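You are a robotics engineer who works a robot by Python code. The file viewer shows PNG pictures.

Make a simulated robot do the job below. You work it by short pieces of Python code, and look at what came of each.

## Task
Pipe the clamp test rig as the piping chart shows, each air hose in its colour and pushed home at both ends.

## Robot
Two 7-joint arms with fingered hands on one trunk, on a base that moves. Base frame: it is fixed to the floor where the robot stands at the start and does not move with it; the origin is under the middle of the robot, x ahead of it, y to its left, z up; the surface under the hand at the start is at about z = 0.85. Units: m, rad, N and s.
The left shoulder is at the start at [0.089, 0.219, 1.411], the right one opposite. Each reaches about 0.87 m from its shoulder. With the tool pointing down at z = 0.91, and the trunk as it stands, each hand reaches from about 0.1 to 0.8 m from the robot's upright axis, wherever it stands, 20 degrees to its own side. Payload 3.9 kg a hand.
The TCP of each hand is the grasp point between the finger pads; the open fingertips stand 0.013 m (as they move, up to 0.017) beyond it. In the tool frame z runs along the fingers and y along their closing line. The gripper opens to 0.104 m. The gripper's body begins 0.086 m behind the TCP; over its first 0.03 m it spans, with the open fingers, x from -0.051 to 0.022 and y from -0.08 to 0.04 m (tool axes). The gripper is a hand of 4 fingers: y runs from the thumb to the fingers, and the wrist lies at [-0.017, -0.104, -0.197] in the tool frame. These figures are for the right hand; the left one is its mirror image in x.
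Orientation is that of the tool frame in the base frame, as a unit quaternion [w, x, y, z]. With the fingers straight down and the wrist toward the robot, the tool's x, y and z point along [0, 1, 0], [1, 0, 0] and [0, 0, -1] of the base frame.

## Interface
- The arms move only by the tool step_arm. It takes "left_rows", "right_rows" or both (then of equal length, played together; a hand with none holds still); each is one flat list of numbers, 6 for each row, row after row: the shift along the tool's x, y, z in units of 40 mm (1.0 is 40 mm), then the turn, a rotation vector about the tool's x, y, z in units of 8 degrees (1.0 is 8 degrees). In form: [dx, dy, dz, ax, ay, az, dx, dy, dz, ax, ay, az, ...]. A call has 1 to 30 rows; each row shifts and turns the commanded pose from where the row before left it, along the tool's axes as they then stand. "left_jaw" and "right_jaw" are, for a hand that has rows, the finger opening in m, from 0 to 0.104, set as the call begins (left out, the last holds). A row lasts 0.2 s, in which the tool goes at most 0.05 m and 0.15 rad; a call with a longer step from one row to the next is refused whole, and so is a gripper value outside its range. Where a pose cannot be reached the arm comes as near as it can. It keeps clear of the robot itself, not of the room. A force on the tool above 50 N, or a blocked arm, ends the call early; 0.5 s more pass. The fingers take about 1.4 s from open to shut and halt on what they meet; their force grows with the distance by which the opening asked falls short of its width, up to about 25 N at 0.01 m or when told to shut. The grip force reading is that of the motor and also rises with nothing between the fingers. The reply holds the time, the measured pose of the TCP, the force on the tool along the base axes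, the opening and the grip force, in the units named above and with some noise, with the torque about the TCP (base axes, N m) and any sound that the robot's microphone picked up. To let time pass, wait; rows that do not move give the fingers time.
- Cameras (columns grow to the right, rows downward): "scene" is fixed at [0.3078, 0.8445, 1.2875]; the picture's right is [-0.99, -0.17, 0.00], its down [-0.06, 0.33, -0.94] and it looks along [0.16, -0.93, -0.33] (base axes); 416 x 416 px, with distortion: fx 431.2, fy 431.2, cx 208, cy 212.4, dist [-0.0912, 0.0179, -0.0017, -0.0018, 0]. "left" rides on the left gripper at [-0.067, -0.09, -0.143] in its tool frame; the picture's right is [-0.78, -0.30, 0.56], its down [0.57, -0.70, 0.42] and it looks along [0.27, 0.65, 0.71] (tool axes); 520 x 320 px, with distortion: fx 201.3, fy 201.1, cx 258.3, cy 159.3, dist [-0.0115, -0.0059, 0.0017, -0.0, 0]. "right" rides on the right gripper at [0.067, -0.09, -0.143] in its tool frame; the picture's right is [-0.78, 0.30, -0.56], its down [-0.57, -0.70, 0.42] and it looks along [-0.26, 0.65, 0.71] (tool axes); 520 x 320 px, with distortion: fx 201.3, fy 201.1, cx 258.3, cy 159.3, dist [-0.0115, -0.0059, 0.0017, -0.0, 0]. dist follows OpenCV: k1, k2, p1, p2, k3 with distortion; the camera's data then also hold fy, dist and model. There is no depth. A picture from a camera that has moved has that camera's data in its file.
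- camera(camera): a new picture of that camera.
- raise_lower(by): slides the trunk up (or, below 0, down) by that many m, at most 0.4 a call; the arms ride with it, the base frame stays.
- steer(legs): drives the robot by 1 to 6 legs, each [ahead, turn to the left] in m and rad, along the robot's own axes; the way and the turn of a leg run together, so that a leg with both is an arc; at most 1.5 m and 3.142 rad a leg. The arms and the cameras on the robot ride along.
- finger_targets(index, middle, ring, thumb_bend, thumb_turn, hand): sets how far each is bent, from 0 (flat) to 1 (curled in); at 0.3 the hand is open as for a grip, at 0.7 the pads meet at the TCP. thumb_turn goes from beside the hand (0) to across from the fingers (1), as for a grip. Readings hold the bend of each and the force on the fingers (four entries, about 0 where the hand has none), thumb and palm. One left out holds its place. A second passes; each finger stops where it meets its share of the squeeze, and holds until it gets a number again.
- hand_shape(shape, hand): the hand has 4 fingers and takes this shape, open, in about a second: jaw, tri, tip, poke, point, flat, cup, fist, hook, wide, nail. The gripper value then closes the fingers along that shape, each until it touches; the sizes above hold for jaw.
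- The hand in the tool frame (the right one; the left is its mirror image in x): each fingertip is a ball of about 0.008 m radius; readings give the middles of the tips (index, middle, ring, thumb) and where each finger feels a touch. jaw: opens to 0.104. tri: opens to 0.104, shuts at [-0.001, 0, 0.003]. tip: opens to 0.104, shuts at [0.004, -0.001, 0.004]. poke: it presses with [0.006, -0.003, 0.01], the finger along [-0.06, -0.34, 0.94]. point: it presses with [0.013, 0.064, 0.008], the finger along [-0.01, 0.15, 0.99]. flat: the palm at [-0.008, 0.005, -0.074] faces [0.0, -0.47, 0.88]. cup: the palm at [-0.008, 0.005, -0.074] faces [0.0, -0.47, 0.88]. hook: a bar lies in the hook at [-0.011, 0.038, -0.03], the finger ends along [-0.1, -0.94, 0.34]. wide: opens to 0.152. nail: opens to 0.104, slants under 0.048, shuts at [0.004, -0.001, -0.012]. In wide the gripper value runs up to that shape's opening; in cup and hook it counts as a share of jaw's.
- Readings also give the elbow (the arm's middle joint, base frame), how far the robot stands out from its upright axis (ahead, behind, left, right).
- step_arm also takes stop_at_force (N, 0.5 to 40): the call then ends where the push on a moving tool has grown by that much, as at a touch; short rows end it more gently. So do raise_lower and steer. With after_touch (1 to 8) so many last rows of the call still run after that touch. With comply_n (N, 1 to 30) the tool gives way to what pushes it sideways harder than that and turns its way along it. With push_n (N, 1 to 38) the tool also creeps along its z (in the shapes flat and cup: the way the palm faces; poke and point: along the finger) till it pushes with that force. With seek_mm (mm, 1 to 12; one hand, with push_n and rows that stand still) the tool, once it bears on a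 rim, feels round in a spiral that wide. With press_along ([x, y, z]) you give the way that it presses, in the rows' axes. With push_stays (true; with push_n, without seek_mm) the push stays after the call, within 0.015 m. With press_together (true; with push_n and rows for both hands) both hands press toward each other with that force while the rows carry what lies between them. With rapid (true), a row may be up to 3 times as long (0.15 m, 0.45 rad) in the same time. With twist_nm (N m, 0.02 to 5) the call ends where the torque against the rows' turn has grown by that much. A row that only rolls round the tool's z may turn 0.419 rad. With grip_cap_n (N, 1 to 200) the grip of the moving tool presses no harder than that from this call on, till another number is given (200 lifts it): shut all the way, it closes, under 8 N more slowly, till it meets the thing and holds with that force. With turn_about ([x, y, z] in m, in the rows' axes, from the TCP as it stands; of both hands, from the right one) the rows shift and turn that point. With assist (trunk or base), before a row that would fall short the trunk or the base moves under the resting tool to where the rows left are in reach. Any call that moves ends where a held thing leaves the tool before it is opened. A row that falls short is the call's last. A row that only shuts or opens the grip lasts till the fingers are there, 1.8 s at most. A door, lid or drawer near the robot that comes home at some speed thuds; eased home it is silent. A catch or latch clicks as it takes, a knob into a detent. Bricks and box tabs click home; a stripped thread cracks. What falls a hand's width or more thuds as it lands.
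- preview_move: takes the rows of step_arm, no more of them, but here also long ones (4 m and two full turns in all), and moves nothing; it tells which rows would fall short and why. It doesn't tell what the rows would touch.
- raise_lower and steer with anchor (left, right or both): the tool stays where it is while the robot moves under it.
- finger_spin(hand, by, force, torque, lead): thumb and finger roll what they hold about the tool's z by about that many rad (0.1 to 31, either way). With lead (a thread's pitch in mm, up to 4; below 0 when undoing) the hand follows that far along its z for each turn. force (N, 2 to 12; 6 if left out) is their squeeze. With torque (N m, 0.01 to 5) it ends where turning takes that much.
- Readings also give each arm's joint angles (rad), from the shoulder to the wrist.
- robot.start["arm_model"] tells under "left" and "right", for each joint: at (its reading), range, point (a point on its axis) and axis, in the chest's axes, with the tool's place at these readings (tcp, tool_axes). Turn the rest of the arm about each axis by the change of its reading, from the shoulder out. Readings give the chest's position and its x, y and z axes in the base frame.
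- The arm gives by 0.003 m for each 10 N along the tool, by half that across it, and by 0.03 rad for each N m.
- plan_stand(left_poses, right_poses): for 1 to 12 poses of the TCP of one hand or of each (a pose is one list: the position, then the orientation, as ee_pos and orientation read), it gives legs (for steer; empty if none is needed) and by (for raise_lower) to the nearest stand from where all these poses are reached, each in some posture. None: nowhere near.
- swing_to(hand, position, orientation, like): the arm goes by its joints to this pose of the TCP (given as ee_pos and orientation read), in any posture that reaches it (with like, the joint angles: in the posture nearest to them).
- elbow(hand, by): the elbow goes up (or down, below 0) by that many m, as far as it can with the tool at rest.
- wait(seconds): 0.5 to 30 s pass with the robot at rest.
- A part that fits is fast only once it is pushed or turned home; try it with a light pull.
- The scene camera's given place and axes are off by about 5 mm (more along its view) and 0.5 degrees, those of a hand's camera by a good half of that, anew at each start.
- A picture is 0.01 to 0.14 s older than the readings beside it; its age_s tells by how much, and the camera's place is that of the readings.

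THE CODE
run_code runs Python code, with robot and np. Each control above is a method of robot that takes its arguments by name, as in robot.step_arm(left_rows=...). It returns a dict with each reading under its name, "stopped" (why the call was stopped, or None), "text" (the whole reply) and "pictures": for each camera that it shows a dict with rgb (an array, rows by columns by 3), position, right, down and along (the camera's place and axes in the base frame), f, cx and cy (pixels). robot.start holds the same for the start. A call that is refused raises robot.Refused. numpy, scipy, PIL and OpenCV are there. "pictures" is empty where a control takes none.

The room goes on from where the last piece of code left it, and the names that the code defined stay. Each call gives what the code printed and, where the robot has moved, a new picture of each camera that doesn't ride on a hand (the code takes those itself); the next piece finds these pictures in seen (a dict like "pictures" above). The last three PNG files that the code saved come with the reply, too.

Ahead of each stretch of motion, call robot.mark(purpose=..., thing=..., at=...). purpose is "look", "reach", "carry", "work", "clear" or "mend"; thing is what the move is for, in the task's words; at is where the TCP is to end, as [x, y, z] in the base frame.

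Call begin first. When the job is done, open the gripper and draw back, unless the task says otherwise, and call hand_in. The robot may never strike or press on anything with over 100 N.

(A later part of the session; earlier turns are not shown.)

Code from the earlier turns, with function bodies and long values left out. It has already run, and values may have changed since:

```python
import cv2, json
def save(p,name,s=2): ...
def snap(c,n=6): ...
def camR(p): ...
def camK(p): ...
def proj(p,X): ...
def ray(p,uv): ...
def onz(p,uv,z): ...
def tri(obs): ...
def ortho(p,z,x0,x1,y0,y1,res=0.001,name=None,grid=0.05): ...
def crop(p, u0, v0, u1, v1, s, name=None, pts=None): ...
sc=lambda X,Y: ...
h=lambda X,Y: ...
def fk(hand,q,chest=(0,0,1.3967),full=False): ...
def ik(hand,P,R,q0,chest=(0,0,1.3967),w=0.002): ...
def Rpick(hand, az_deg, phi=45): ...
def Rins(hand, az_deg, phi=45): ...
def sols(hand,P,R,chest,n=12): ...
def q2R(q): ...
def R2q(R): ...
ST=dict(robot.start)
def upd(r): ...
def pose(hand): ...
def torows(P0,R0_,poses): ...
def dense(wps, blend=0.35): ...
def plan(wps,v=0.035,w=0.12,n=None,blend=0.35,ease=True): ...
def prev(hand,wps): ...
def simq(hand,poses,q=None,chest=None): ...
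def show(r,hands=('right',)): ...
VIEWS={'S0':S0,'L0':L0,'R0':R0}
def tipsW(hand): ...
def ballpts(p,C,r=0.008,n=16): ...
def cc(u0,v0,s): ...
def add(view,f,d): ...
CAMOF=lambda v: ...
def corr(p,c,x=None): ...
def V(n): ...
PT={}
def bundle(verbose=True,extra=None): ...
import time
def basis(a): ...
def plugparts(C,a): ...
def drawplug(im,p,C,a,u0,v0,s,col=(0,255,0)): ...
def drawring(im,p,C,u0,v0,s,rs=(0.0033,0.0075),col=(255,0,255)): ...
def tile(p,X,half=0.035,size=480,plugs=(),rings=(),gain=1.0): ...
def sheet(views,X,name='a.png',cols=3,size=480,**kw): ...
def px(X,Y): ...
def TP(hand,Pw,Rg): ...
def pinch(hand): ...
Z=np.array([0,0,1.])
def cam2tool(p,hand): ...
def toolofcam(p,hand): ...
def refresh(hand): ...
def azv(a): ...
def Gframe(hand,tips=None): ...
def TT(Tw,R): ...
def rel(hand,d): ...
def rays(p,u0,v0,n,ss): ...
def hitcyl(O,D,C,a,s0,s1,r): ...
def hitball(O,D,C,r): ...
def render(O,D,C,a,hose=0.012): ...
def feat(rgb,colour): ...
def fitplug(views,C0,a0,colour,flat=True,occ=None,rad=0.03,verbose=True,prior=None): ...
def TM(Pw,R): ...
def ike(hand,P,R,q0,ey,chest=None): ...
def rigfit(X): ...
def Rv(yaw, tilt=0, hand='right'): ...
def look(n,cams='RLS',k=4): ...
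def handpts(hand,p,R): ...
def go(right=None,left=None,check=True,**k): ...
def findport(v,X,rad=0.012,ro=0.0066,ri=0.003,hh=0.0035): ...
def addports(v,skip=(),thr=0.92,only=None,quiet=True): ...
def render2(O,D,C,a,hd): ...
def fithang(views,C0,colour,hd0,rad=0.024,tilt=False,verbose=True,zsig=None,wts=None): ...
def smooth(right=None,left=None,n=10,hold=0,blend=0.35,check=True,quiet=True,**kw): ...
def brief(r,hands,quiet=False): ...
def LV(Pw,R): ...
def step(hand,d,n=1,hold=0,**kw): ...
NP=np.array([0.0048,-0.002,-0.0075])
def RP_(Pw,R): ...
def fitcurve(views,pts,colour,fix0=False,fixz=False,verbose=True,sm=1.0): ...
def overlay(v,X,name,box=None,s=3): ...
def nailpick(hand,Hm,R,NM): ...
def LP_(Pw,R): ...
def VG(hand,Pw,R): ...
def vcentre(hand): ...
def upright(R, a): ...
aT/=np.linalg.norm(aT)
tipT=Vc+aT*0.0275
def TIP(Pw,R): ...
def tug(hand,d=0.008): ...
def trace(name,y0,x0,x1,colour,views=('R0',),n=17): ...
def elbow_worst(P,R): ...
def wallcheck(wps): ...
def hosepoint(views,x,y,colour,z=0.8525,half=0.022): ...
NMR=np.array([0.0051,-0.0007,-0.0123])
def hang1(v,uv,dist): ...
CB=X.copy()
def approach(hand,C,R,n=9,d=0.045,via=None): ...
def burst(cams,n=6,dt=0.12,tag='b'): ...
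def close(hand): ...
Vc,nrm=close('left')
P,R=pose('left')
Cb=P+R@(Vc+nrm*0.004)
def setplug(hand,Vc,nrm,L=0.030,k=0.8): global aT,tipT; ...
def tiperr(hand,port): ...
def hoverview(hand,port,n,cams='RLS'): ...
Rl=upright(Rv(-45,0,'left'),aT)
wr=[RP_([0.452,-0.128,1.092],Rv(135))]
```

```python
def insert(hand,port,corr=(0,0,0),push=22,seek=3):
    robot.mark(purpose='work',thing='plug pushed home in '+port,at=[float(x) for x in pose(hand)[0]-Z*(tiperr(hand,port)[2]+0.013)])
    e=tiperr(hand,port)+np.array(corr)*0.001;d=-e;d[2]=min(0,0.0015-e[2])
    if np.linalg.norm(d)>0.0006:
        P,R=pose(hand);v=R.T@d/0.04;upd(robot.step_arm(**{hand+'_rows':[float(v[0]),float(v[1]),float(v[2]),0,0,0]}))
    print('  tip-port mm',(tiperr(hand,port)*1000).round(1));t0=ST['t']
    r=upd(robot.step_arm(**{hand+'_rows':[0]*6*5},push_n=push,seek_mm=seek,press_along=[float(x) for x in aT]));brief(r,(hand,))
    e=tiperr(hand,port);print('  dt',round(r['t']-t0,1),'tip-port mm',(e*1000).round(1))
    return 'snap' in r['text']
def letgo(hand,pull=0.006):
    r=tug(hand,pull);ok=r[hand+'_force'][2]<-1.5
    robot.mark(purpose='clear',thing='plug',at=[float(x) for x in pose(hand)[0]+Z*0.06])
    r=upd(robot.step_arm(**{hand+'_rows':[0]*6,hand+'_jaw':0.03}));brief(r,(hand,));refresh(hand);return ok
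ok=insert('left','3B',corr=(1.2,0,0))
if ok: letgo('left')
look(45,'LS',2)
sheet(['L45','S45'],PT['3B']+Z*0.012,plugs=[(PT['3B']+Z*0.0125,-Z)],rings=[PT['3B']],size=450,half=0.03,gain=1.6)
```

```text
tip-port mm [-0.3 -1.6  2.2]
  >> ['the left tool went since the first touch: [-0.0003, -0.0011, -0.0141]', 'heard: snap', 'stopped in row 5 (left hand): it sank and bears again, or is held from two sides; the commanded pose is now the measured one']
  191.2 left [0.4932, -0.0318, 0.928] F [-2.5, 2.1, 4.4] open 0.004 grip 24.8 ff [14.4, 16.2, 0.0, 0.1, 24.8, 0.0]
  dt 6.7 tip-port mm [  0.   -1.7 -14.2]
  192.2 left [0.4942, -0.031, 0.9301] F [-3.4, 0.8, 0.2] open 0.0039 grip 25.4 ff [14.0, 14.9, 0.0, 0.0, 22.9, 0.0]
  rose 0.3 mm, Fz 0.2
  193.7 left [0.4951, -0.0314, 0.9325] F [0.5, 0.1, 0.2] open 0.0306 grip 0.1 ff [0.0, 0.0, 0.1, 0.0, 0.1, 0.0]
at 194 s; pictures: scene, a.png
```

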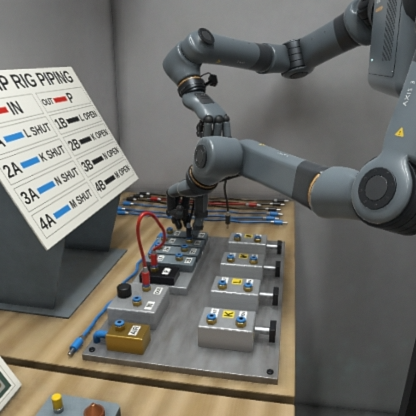

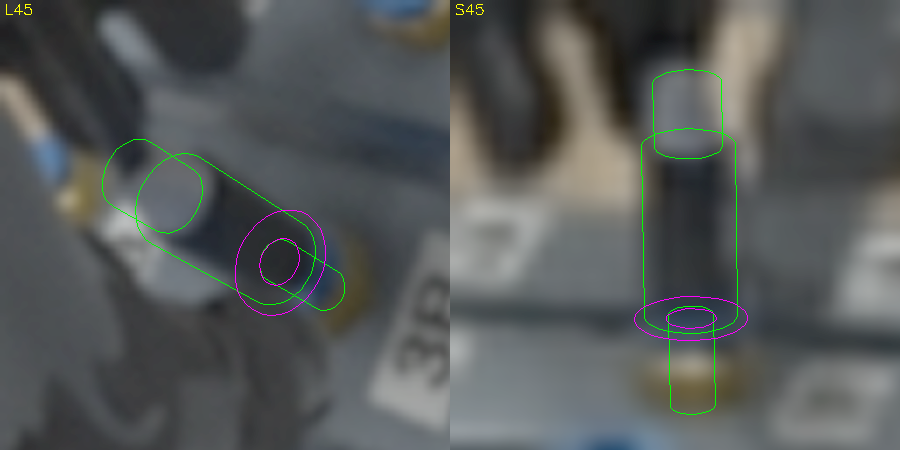

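```python
def retreat(hand,up=0.04,side=0.015):
    P,R=refresh(hand);m=1 if hand=='left' else -1;return (P+Z*up+m*R[:,0]*side,R)
wl=[retreat('left'),(np.array([0.44,0.09,1.03]),Rv(-30,0,'left'))]
wr=[RP_([0.452,-0.095,1.115],Rv(128))]
robot.mark(purpose='clear',thing='black plug in 3B',at=[0.44,0.09,1.03])
smooth(left=wl,right=wr,n=8)
wl=[(np.array([0.385,0.21,1.02]),Rv(0,0,'left'))]
wr=[RP_([0.435,-0.05,1.12],Rv(80)),RP_([0.453,0.008,1.123],Rv(25))];wallcheck(wr)
robot.mark(purpose='carry',thing='black air hose, second plug',at=[float(x) for x in wr[-1][0]])
r=smooth(left=wl,right=wr,n=26,hold=2,left_jaw=0.034,quiet=False)
print(ST['right_joint angles'],ST['left_joint angles'])
time.sleep(3);look(46,'RLS',1)
save(VIEWS['R46'],'a.png',2);save(VIEWS['L46'],'b.png',2)
```

```text
worst elbow y -0.445 wrist y -0.166 reach 0.346 0.465
  203.7 right [0.4586, 0.004, 1.1186] F [0.2, 0.0, 0.5] open 0.0 grip 4.6 ff [0.0, 0.0, 0.0, 0.0, 0.1, 0.1]
  203.7 left [0.3861, 0.2113, 1.0189] F [-0.6, -0.6, 1.0] open 0.0343 grip 0.1 ff [0.1, 0.0, 0.0, 0.0, 0.0, 0.0]
[0.579, 0.672, -0.995, 2.278, 0.36, -1.457, 0.941] [-0.442, 0.55, -0.445, 2.417, -0.075, -1.216, 0.613]
at 207 s; pictures: scene, a.png, b.png
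```

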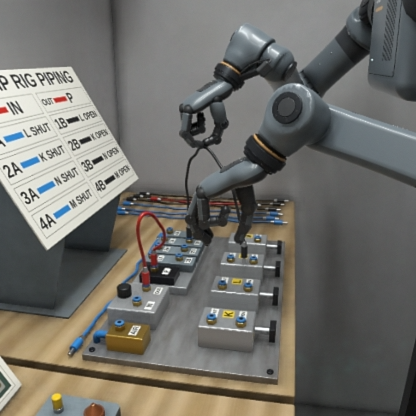

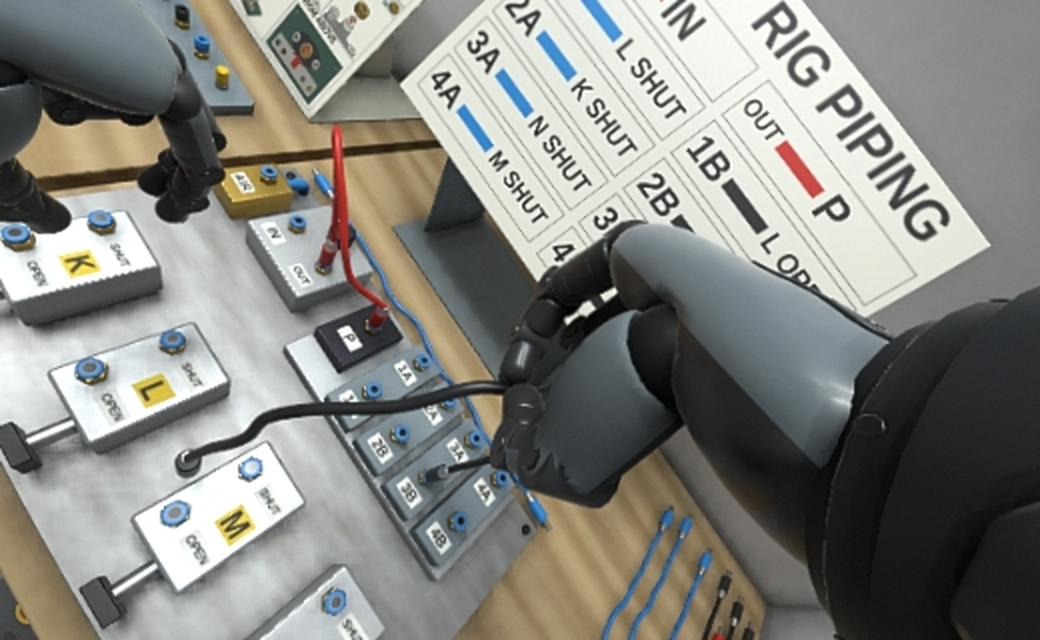

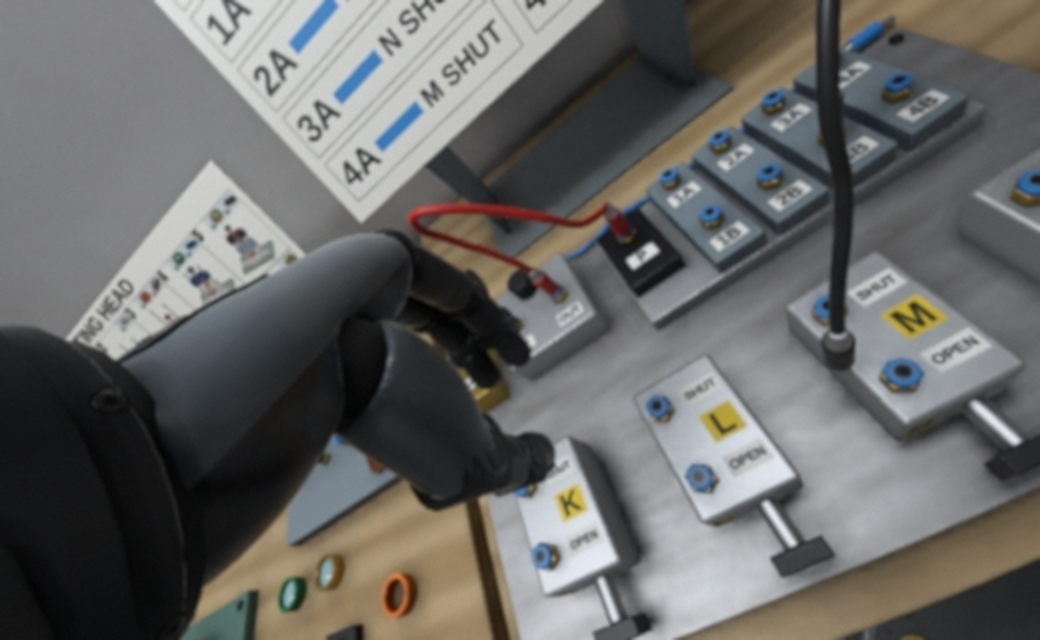

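```python
X,e=tri([(V('R46'),(187/2-.25,463/2-.25)),(V('L46'),(839/2-.25,352/2-.25)),(V('S46'),(244,251))]);print(X,e)
CA,_=fithang(['R46','L46','S46'],X,'black',[0.25,-0.2,0.93])
P,R=pose('right');print('rel pinch',CA-P-R@NP)
sheet(['R46','L46','S46'],CA,plugs=[(CA,-Z)],size=350,half=0.035,gain=1.3,name='b.png')
Rl=Rv(18,-10,'left')
approach('left',CA,Rl,n=10)
look(47,'RLS',1)
P,R=pose('left');print('plug in tool',R.T@(CA-P),ST['left_joint angles'])
sheet(['R47','L47','S47'],CA,plugs=[(CA,-Z)],size=450,half=0.04,gain=1.6)
```

```text
[0.3592 0.0796 0.9368] [array([0.1, 0.8]), array([-1.9, -0.2]), array([ 0.4, -0.1])]
hang [0.3594 0.0792 0.9386]  [ 0.3  -0.22  0.93] cost 169.1
rel pinch [-0.094   0.0703 -0.1854]
plug in tool [ 0.0038 -0.0001  0.0059] [-0.503, 0.204, -0.775, 2.079, -0.648, -1.096, 1.122]
at 210 s; pictures: scene, b.png, a.png
```

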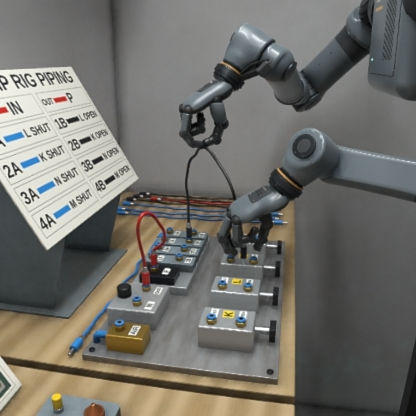

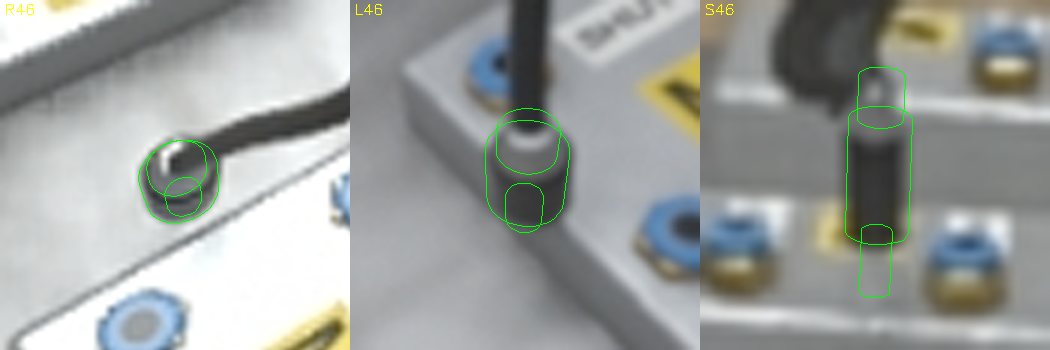

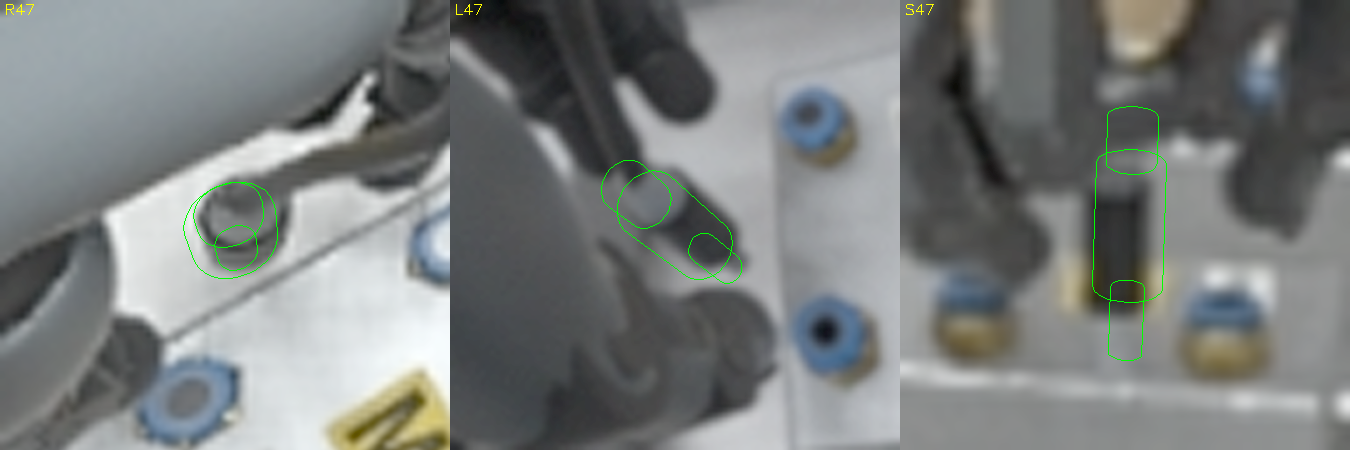

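```python
def close(hand,d=(0,0,0)):
    P,R=refresh(hand);v=R.T@np.array(d,float)*0.001/0.04
    if np.linalg.norm(d)>0.5: upd(robot.step_arm(**{hand+'_rows':[float(v[0]),float(v[1]),float(v[2]),0,0,0]}))
    r=upd(robot.step_arm(**{hand+'_rows':[0]*6*2,hand+'_jaw':0.0},grip_cap_n=200));brief(r,(hand,));refresh(hand)
    tp=np.array(r[hand+'_fingertips']);Vc=vcentre(hand);nrm=np.cross(tp[1]-tp[0],tp[3]-tp[0]);nrm*=np.sign(nrm[2])/np.linalg.norm(nrm)
    ff=r[hand+'_finger forces'];print('  V',Vc,'normal',nrm)
    assert min(ff[0],ff[1])>2 and ff[4]>5,'poor grip'
    return Vc,nrm
Vc,nrm=close('left',(1.5,0,-2.5));setplug('left',Vc,nrm,L=0.029)
Rl=upright(Rv(30,0,'left'),aT)
wl=[TIP(np.array([0.362,0.05,0.945]),upright(Rv(20,0,'left'),aT)),TIP(PT['NO']+[0.003,0.02,0.025],Rl),TIP(PT['NO']+Z*0.005,Rl)]
wr=[RP_([0.455,-0.03,1.118],Rv(45)),RP_([0.445,-0.085,1.095],Rv(65))];wallcheck(wr)
for a,b in zip(plan([pose('left')]+wl,n=5),plan([pose('right')]+wr,n=5)):
    pin=b[0]+b[1]@NP;print(np.linalg.norm(pin-(a[0]+a[1]@(tipT-aT*0.046))).round(3),np.linalg.norm(pin-PT['3B']-Z*0.0335).round(3),end=' | ')
robot.mark(purpose='carry',thing='black plug to N OPEN',at=[float(x) for x in TIP(PT['NO'],Rl)[0]])
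r=smooth(left=wl,right=wr,n=12,hold=2,quiet=False)
hoverview('left','NO',48)
```

```text
212.3 left [0.3606, 0.0778, 0.9437] F [0.3, -0.2, 0.1] open 0.0039 grip 24.7 ff [12.2, 14.3, 0.0, 0.0, 22.2, 0.1]
  V [0.0028 0.0004 0.0031] normal [-0.0359 -0.0835  0.9959]
  worst elbow y -0.465 wrist y -0.187 reach 0.349 0.368
0.193 0.185 | 0.172 0.179 | 0.167 0.173 | 0.164 0.168 | 0.17 0.167 |   ELBOW near wall 0.532
  215.3 right [0.4505, -0.0849, 1.0874] F [0.3, -0.4, 1.4] open 0.0 grip 5.7 ff [0.0, 0.0, 0.0, 0.0, 0.1, 0.0]
  215.3 left [0.3433, -0.0521, 0.9516] F [-0.1, 0.4, -0.2] open 0.0038 grip 25.1 ff [13.3, 16.2, 0.0, 0.0, 22.2, 0.1]
  err right [-2.7 -0.6 -1.7] [-0.2  0.  -0.2]
tip-port mm [ 2.4 -1.6  5.4]
at 215 s; pictures: scene, a.png
```

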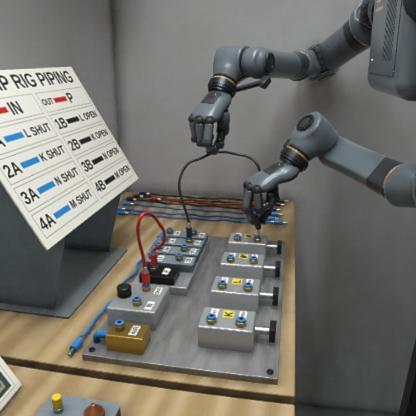

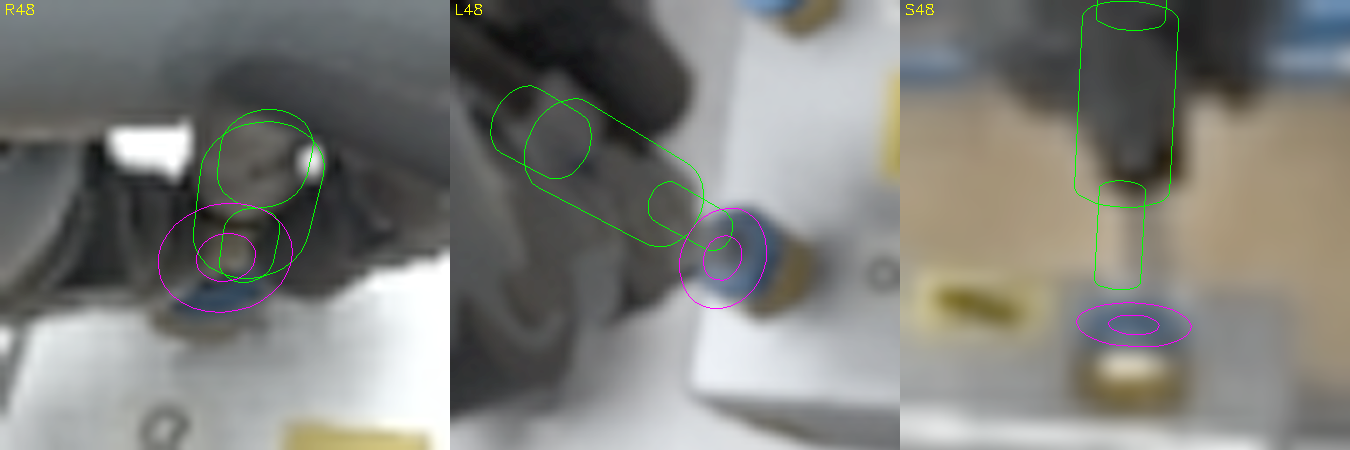

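```python
ok=insert('left','NO',corr=(-2.0,0.5,0))
if ok: letgo('left',0.010)
look(49,'LS',2)
sheet(['L49','S49'],PT['NO']+Z*0.012,plugs=[(PT['NO']+Z*0.0125,-Z)],rings=[PT['NO']],size=450,half=0.03,gain=1.6)
```

```text
tip-port mm [ 1.1 -0.1  0.3]
  >> ['the left tool went since the first touch: [0.0, -0.0002, -0.0134]', 'heard: snap', 'stopped in row 5 (left hand): it sank and bears again, or is held from two sides; the commanded pose is now the measured one']
  ELBOW near wall 0.531
  220.7 left [0.3426, -0.0537, 0.9329] F [-1.0, -0.8, 3.8] open 0.0033 grip 24.7 ff [15.3, 18.5, 0.0, 0.1, 24.3, 0.0]
  dt 4.8 tip-port mm [  2.1   0.2 -13.1]
  ELBOW near wall 0.532
  221.7 left [0.3427, -0.0513, 0.9342] F [-1.3, -2.7, -13.1] open 0.0026 grip 25.0 ff [14.2, 15.2, 0.0, 0.1, 21.5, 0.1]
  rose 1.4 mm, Fz -13.1
  ELBOW near wall 0.531
  224.1 left [0.3436, -0.0511, 0.9339] F [-0.2, -0.3, -0.2] open 0.0293 grip 0.0 ff [0.0, 0.1, 0.0, 0.0, 0.1, 0.0]
at 224 s; pictures: scene, a.png
```

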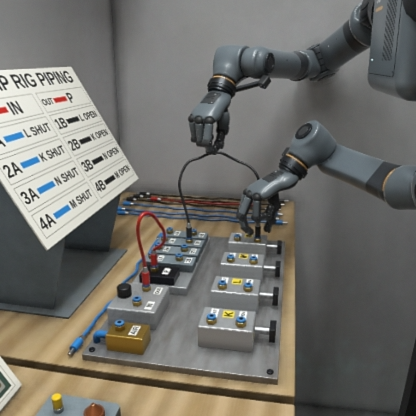

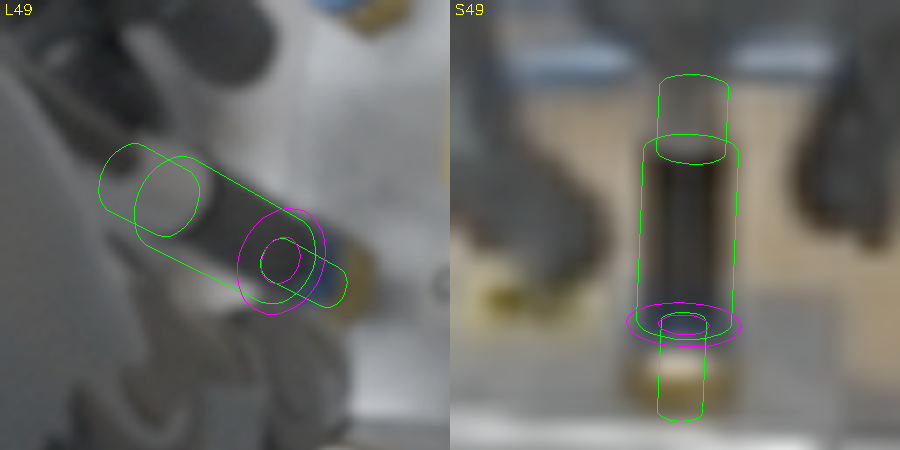

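```python
Hh,az=hosepoint(['R0'],0.530,-0.301,'blue');print(Hh,az)
Rn=Rv(80,0);Hm=np.array([Hh[0],Hh[1],0.8585])
robot.mark(purpose='clear',thing='black air hose',at=[0.50,-0.10,1.13])
r=upd(robot.step_arm(right_rows=[0]*6,right_jaw=0.022));refresh('right')
P,R=pose('right')
wp=[(P+[0.015,0,0.03],R),(np.array([0.55,-0.15,1.08]),Rv(80)),(np.array([0.545,-0.26,0.95]),Rn),(Hm+Z*0.025-Rn@NMR,Rn)]
for w in wp: print(np.round(elbow_worst(*w),3))
wallcheck(wp)
robot.mark(purpose='reach',thing='blue air hose, middle',at=[float(x) for x in Hm-Rn@NMR])
r=smooth(right=wp,left=[retreat('left',0.05,0.02),(np.array([0.40,0.06,1.03]),Rv(0,0,'left')),(np.array([0.46,0.10,1.03]),Rv(-45,0,'left'))],n=22,hold=1,right_jaw=0.014,quiet=False)
look(50,'RL',2);print(ST['right_joint angles'],ST['right_elbow'],tipsW('right')[[0,3]])
ortho(V('R50'),0.8525,0.46,0.58,-0.36,-0.24,0.00025,'a.png',grid=0.01);save(VIEWS['L50'],'b.png',1.5)
```

```text
[ 0.5301 -0.3014  0.8525] -11.510853957232554
[-0.464 -0.186  0.371]
[-0.439 -0.255  0.49 ]
[-0.44  -0.365  0.551]
[-0.414 -0.407  0.596]
  worst elbow y -0.466 wrist y -0.407 reach 0.366 0.596
  230.4 right [0.5383, -0.3008, 0.8724] F [0.0, 0.5, -0.5] open 0.0141 grip 0.0 ff [0.0, 0.0, 0.0, 0.0, 0.0, 0.0]
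  230.4 left [0.4621, 0.1004, 1.0367] F [-0.9, 0.4, -0.8] open 0.0293 grip 0.1 ff [0.0, 0.1, 0.0, 0.0, 0.0, 0.1]
  err right [2.5 1.  1.7] [0.1 0.1 0. ]
  err left [ 2.2 -0.4  7.2] [-0.1 -0.5 -0.1]
[0.51, 0.845, -0.747, 1.162, 1.744, -1.042, -1.443] [0.2259, -0.4134, 1.2341] [[ 0.532  -0.2854  0.8855]
 [ 0.5333 -0.3162  0.8855]]
at 230 s; pictures: scene, a.png, b.png
```

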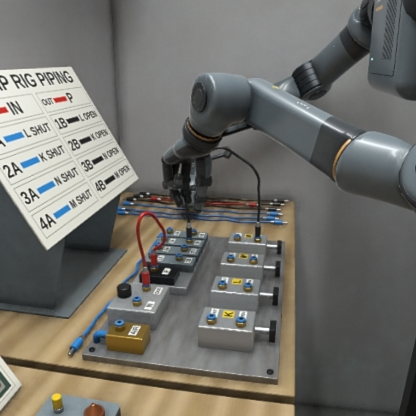

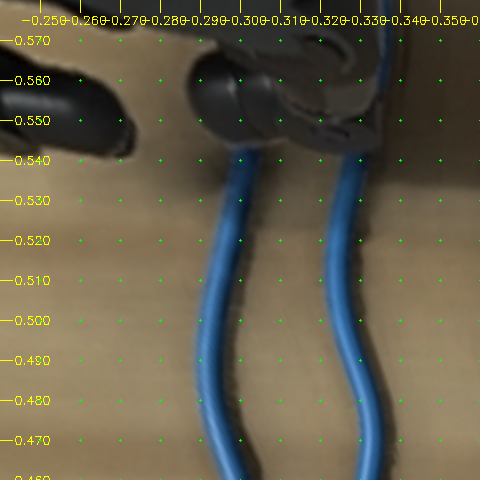

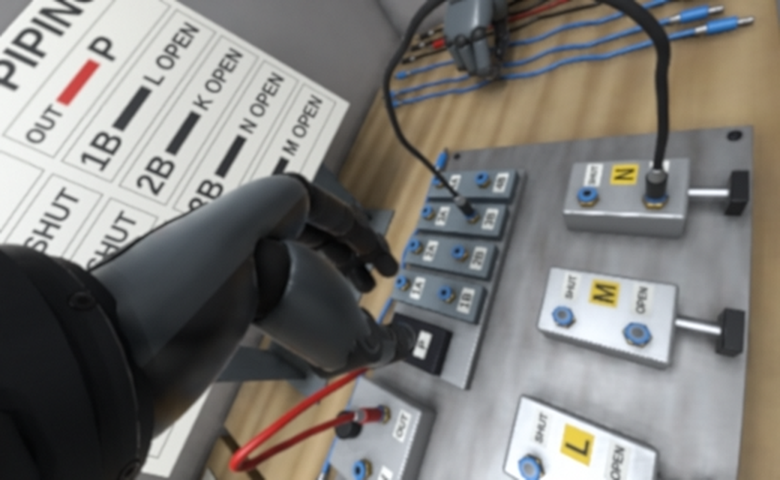

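```python
def hangpose(port,ringaz,zc=0.972,reach=0.122,drop=0.176):
    pin=np.array([*(PT[port][:2]-azv(ringaz)[:2]*reach),zc+drop]);return pin,Rv(ringaz+67)
Hm=np.array([0.530,-0.299,0.8585])
pin,Rr=hangpose('3A',55)
wp=[RP_([0.533,-0.295,0.95],Rv(82)),RP_([0.53,-0.25,1.08],Rv(100)),RP_(pin,Rr)]
nailpick('right',Hm,Rn,NMR)
wallcheck(wp)
robot.mark(purpose='carry',thing='blue air hose to 3A',at=[float(x) for x in wp[-1][0]])
r=smooth(right=wp,left=[(np.array([0.555,0.06,1.01]),Rv(-65,0,'left'))],n=28,hold=2,quiet=False)
time.sleep(3);look(51,'LS',1)
save(VIEWS['L51'],'a.png',2);crop(VIEWS['S51'],120,110,300,290,4,'c.png')
```

```text
232.3 right [0.5356, -0.2992, 0.847] F [-0.3, -1.0, 0.7] open 0.0141 grip 0.1 ff [0.1, 0.1, 0.0, 0.1, 0.0, 0.0]
  tips z [0.8602 0.8602]
  234.2 right [0.5356, -0.299, 0.8473] F [1.5, -1.5, 3.2] open 0.0 grip 4.8 ff [0.0, 0.0, 0.0, 0.0, 0.1, 0.0]
  tip gap [0.0059 0.0152 0.0019]
  worst elbow y -0.451 wrist y -0.404 reach 0.483 0.605
  240.4 right [0.4838, -0.1242, 1.1379] F [-0.1, -0.2, -0.7] open 0.0 grip 4.9 ff [0.1, 0.0, 0.1, 0.0, 0.0, 0.0]
  240.4 left [0.5539, 0.0606, 1.0087] F [0.5, -0.6, 0.6] open 0.0293 grip 0.0 ff [0.1, 0.0, 0.1, 0.0, 0.0, 0.0]
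  err left [-2.9  0.4  0.9] [-0.1  0.  -0.2]
at 244 s; pictures: scene, a.png, c.png
```

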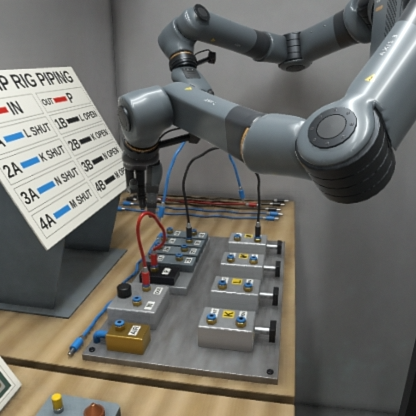

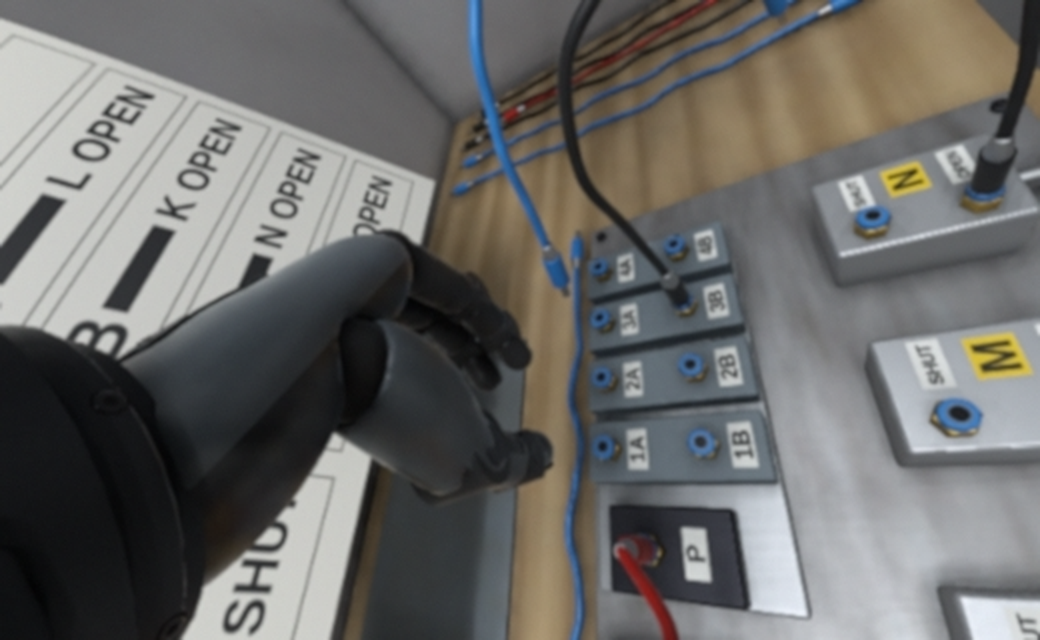

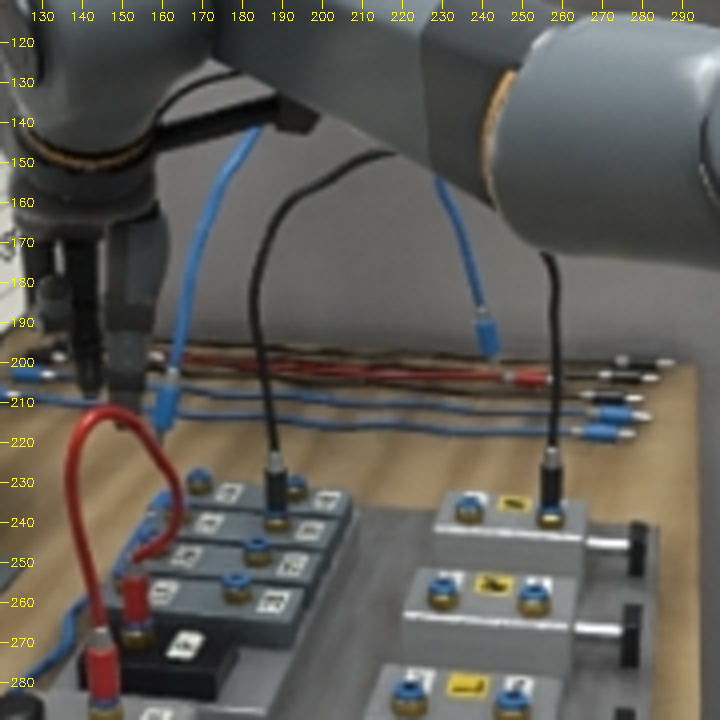

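```python
def blob(v,X,colour,rad=0.02):
    # centroid of the sleeve near X: opening removes the thin hose
    p=V(v);uv=proj(p,X)[0];d=(X-p['position'])@camR(p)[2];k=p['f']/d;n=int(2*rad*k)+6;S=4
    u0=int(uv[0]-n/2);v0=int(uv[1]-n/2);big=cv2.copyMakeBorder(p['rgb'],200,200,200,200,cv2.BORDER_REPLICATE)
    F=feat(cv2.resize(big[v0+200:v0+200+n,u0+200:u0+200+n],None,fx=S,fy=S,interpolation=cv2.INTER_CUBIC),colour)
    r=max(2,int(0.0042*k*S));M=cv2.morphologyEx((F>0.5).astype(np.uint8),cv2.MORPH_OPEN,cv2.getStructuringElement(cv2.MORPH_ELLIPSE,(2*r+1,2*r+1)))
    nn,lab,st,cen=cv2.connectedComponentsWithStats(M)
    if nn<2: return None
    c=(cen[1:]+0.5)/S-0.5+[u0,v0];return c[np.argmin(np.linalg.norm(c-uv,axis=1))]
def meanplug(cams,X,colour,n=5,rad=0.022,wait=True):
    if wait: upd(robot.wait(seconds=0.5))
    for i in range(n):
        for c in cams: VIEWS[f'{c}b{i}']=robot.camera(camera=CAMOF(c))['pictures'][CAMOF(c)]
    obs=[]
    for c in cams:
        b=[blob(f'{c}b{i}',X,colour,rad) for i in range(n)];b=np.array([x for x in b if x is not None])
        print(' ',c,b.round(1).tolist())
        if len(b): obs.append((V(f'{c}b0'),b.mean(0)))
    C,e=tri(obs);print('mean',C,e);return C
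X,e=tri([(V('L51'),(555/2-.25,270/2-.25)),(V('S51'),(160.5,211))]);print(X,e)
CB=meanplug('LS',X,'blue')
sheet([f'Lb{i}' for i in range(5)]+[f'Sb{i}' for i in range(5)],CB,plugs=[(CB,-Z)],size=250,cols=5,half=0.035,gain=1.3)
```

```text
[ 0.5589 -0.0426  0.9646] [array([-1. ,  0.1]), array([0.6, 0.2])]
  L [[276.7, 134.5], [276.6, 134.1], [276.6, 134.3], [276.7, 134.9], [277.0, 135.6]]
  S [[160.4, 211.0], [160.4, 211.0], [160.4, 211.1], [160.5, 211.2], [160.5, 211.2]]
mean [ 0.5595 -0.0431  0.9643] [array([-0.8,  0.1]), array([0.4, 0.2])]
at 248 s; pictures: scene, a.png
```

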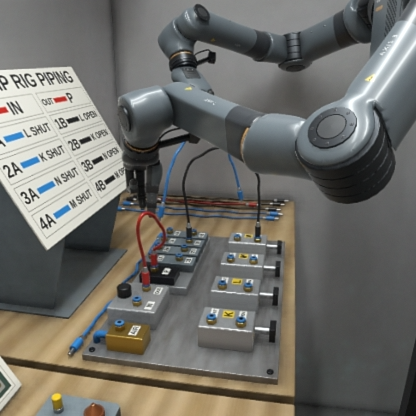

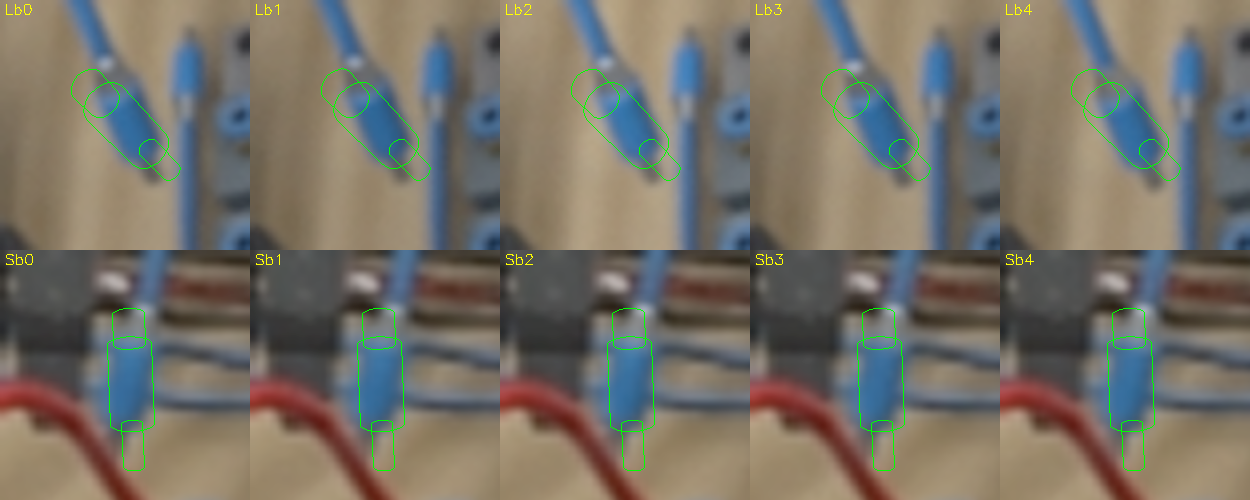

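```python
CB,aB=fithang(['Lb0','Sb0'],CB,'blue',[-0.2,-0.25,0.94],tilt=True,rad=0.02)
Rl=Rv(-62,-3,'left')
approach('left',CB,Rl,n=9)
look(52,'LS',1)
P,R=pose('left');print('plug in tool',R.T@(CB-P),R.T@aB)
sheet(['L52','S52'],CB,plugs=[(CB,aB)],size=500,half=0.04,gain=1.5)
```

```text
hang [ 0.5615 -0.0498  0.9616] [ 0.2152  0.1876 -0.9584] [ 0.13 -0.55  0.82] cost 90.3
plug in tool [0.0016 0.0011 0.0067] [ 0.3299 -0.0642  0.9418]
at 251 s; pictures: scene, a.png
```

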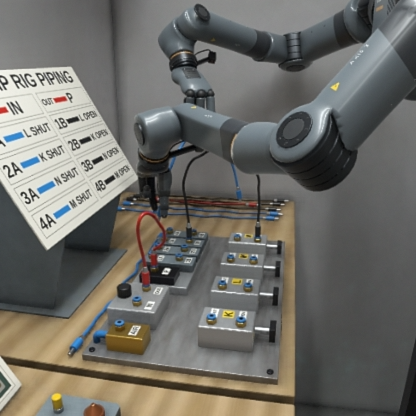

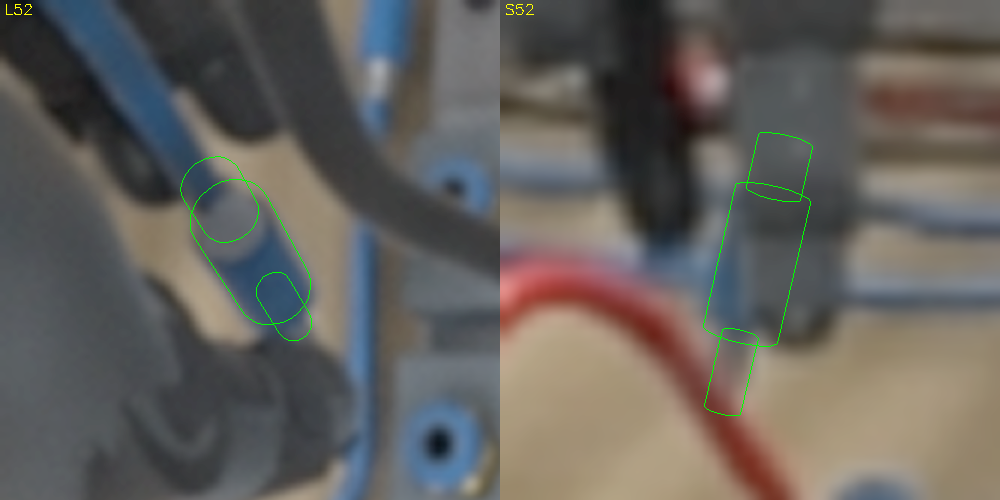

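```python
Vc,nrm=close('left',(0,1,-1.5));setplug('left',Vc,nrm,L=0.029,k=0.9)
aT=aT+np.array([0.03,0,0]);aT/=np.linalg.norm(aT);tipT=Vc+aT*0.029
Rl=upright(Rv(-62,0,'left'),aT)
robot.mark(purpose='carry',thing='blue plug to 3A',at=[float(x) for x in TIP(PT['3A'],Rl)[0]])
wr=[RP_([0.492,-0.115,1.095],Rv(122))];wallcheck(wr)
r=smooth(left=[TIP(PT['3A']+Z*0.018,Rl),TIP(PT['3A']+Z*0.006,Rl)],right=wr,n=8,hold=2)
hoverview('left','3A',53,'LS')
```

```text
256.2 left [0.562, -0.0485, 0.9658] F [0.1, -0.7, 0.5] open 0.0038 grip 17.8 ff [8.6, 13.6, 0.1, 0.1, 14.6, 0.0]
  V [0.0038 0.0054 0.0022] normal [-0.0415 -0.1414  0.9891]
  worst elbow y -0.42 wrist y -0.203 reach 0.483 0.504
tip-port mm [1.3 1.  5.9]
at 259 s; pictures: scene, a.png
```

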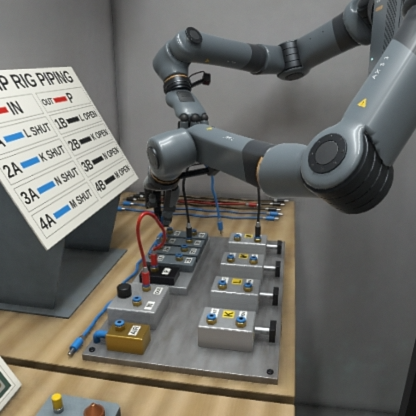

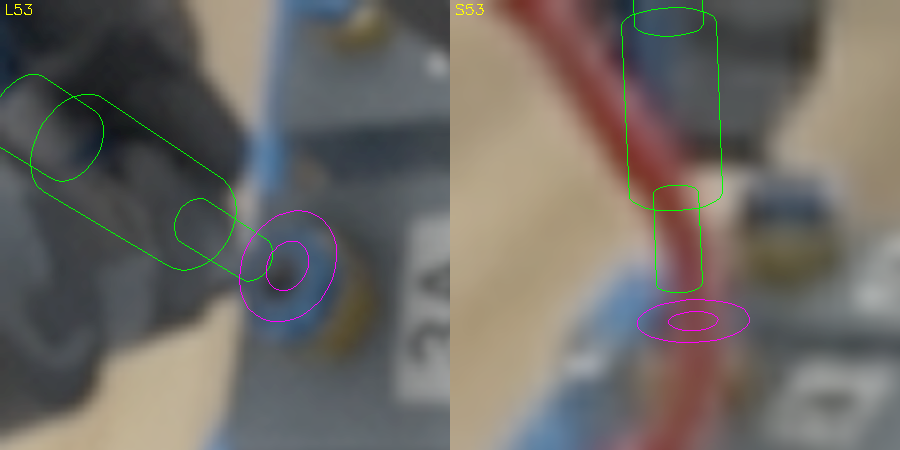

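```python
def portoff(v,keys):
    out=[]
    for k in keys:
        f=findport(v,PT[k])
        if f is not None:
            o=(onz(V(v),f[0],PT[k][2])-PT[k])*1000;print('  ',k,'q',round(f[1],3),'px',f[2].round(1),'mm',o[:2].round(1))
            if f[1]>0.9: out.append(o)
    return np.mean(out,0) if out else np.zeros(3)
for v,ks in(('L53',['3A','2A','1A','2B']),('L52',['3A','4A','2A']),('L44',['3B','4B','4A']),('L48',['NO','NS']),('L47',['MO','MS'])):
    print(v);portoff(v,ks)
print(ST['left_fingertips'],vcentre('left'),tiperr('left','3A'))
print(VIEWS['L53']['position'],snap('left',1)['position'])
```

```text
L53
   3A q 0.659 px [0.  2.3] mm [-0.4  2.4]
   2A q 0.735 px [-2.7  2. ] mm [2.8 1.9]
   2B q 0.937 px [-1.3  2.4] mm [1.  1.8]
L52
   3A q 0.946 px [0.  0.2] mm [-0.   0.2]
   4A q 0.758 px [ 0.7 -1.1] mm [-0.9 -1.3]
   2A q 0.951 px [-0.  0.] mm [0. 0.]
L44
   3B q 0.779 px [2.3 0.2] mm [-2.8 -0.5]
   4B q 0.961 px [1.1 0.4] mm [-1.6  0.3]
   4A q 0.625 px [ 2.5 -0.3] mm [-4.1 -0.8]
L48
   NO q 0.809 px [ 1.8 -0.7] mm [ 0.7 -2.1]
   NS q 0.979 px [ 1.1 -0.9] mm [ 0.9 -1.3]
L47
   MO q 0.946 px [ 1.3 -0.5] mm [ 0.3 -1.3]
   MS q 0.947 px [ 1.2 -0.3] mm [ 0.1 -1.4]
[[-0.0072, 0.0019, 0.002], [0.0108, 0.0141, 0.0045], [0.0302, -0.0055, -0.0642], [-0.0005, -0.0069, 0.0013]] [0.0045 0.0043 0.0023] [0.0013 0.0011 0.0058]
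[0.4375 0.038  1.0772] [0.4374 0.038  1.0773]
at 262 s; pictures: none, as the robot has not moved
```

```python
ok=insert('left','3A',corr=(-1.0,-1.8,0))
if ok: letgo('left',0.007)
look(54,'LS',2)
sheet(['L54','S54'],PT['3A']+Z*0.012,plugs=[(PT['3A']+Z*0.0125,-Z)],rings=[PT['3A']],size=450,half=0.03,gain=1.6)
```

```text
tip-port mm [0.1 0.8 2.2]
  >> ['the left tool went since the first touch: [-0.0009, 0.0008, -0.0147]', 'heard: snap', 'stopped in row 5 (left hand): it sank and bears again, or is held from two sides; the commanded pose is now the measured one']
  268.2 left [0.5454, -0.0269, 0.9227] F [-4.1, 1.7, 3.7] open 0.0033 grip 25.0 ff [0.0, 19.9, 0.0, 0.0, 27.7, 0.0]
  dt 4.5 tip-port mm [  0.1  -0.9 -17.7]
  269.2 left [0.5447, -0.0264, 0.9252] F [-2.9, -0.9, 0.0] open 0.0028 grip 24.9 ff [18.5, 18.8, 0.0, 0.0, 23.4, 0.0]
  rose 0.4 mm, Fz 0.0
  270.4 left [0.5468, -0.0262, 0.9275] F [0.9, 0.6, -0.6] open 0.0304 grip 0.0 ff [0.0, 0.1, 0.0, 0.1, 0.0, 0.1]
at 271 s; pictures: scene, a.png
```

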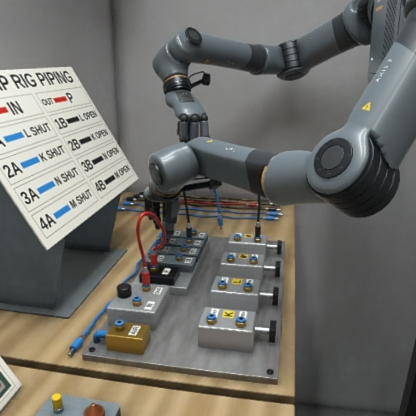

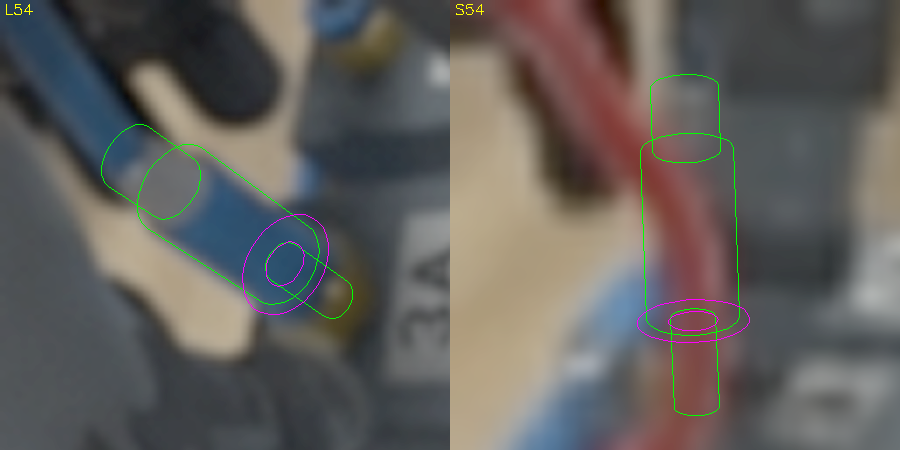

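```python
def tug(hand,d=0.015):
    z0=refresh(hand)[0][2];r=step(hand,[0,0,d],n=3,stop_at_force=7);print('  rose',round((pose(hand)[0][2]-z0)*1000,1),'mm; stopped:',bool(r['stopped']));return r
def letgo(hand):
    r=tug(hand);ok=bool(r['stopped']) and 'force' in r['stopped']
    robot.mark(purpose='clear',thing='plug',at=[float(x) for x in pose(hand)[0]+Z*0.06])
    r=upd(robot.step_arm(**{hand+'_rows':[0]*6,hand+'_jaw':0.028}));refresh(hand);return ok
wl=[retreat('left',0.045,0.015),(np.array([0.50,0.05,1.02]),Rv(-45,0,'left'))]
wr=[RP_([0.497,-0.09,1.122],Rv(115))]
robot.mark(purpose='clear',thing='blue plug in 3A',at=[0.50,0.05,1.02])
smooth(left=wl,right=wr,n=8)
wl=[(np.array([0.405,0.19,1.01]),Rv(0,0,'left'))]
wr=[RP_([0.487,-0.045,1.125],Rv(75)),RP_([0.505,0.005,1.125],Rv(28))];wallcheck(wr)
robot.mark(purpose='carry',thing='blue air hose, second plug',at=[float(x) for x in wr[-1][0]])
r=smooth(left=wl,right=wr,n=26,hold=2,left_jaw=0.034,quiet=False)
time.sleep(3);look(55,'RLS',1)
save(VIEWS['R55'],'a.png',2);save(VIEWS['L55'],'b.png',2)
```

```text
worst elbow y -0.425 wrist y -0.173 reach 0.395 0.492
  279.5 right [0.5079, -0.0004, 1.1166] F [-0.3, -0.8, -0.7] open 0.0 grip 5.3 ff [0.0, 0.0, 0.1, 0.0, 0.0, 0.0]
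  279.5 left [0.4037, 0.1914, 1.0108] F [-0.6, -0.1, -0.3] open 0.0335 grip 0.0 ff [0.0, 0.1, 0.0, 0.0, 0.0, 0.1]
at 280 s; pictures: scene, a.png, b.png
```

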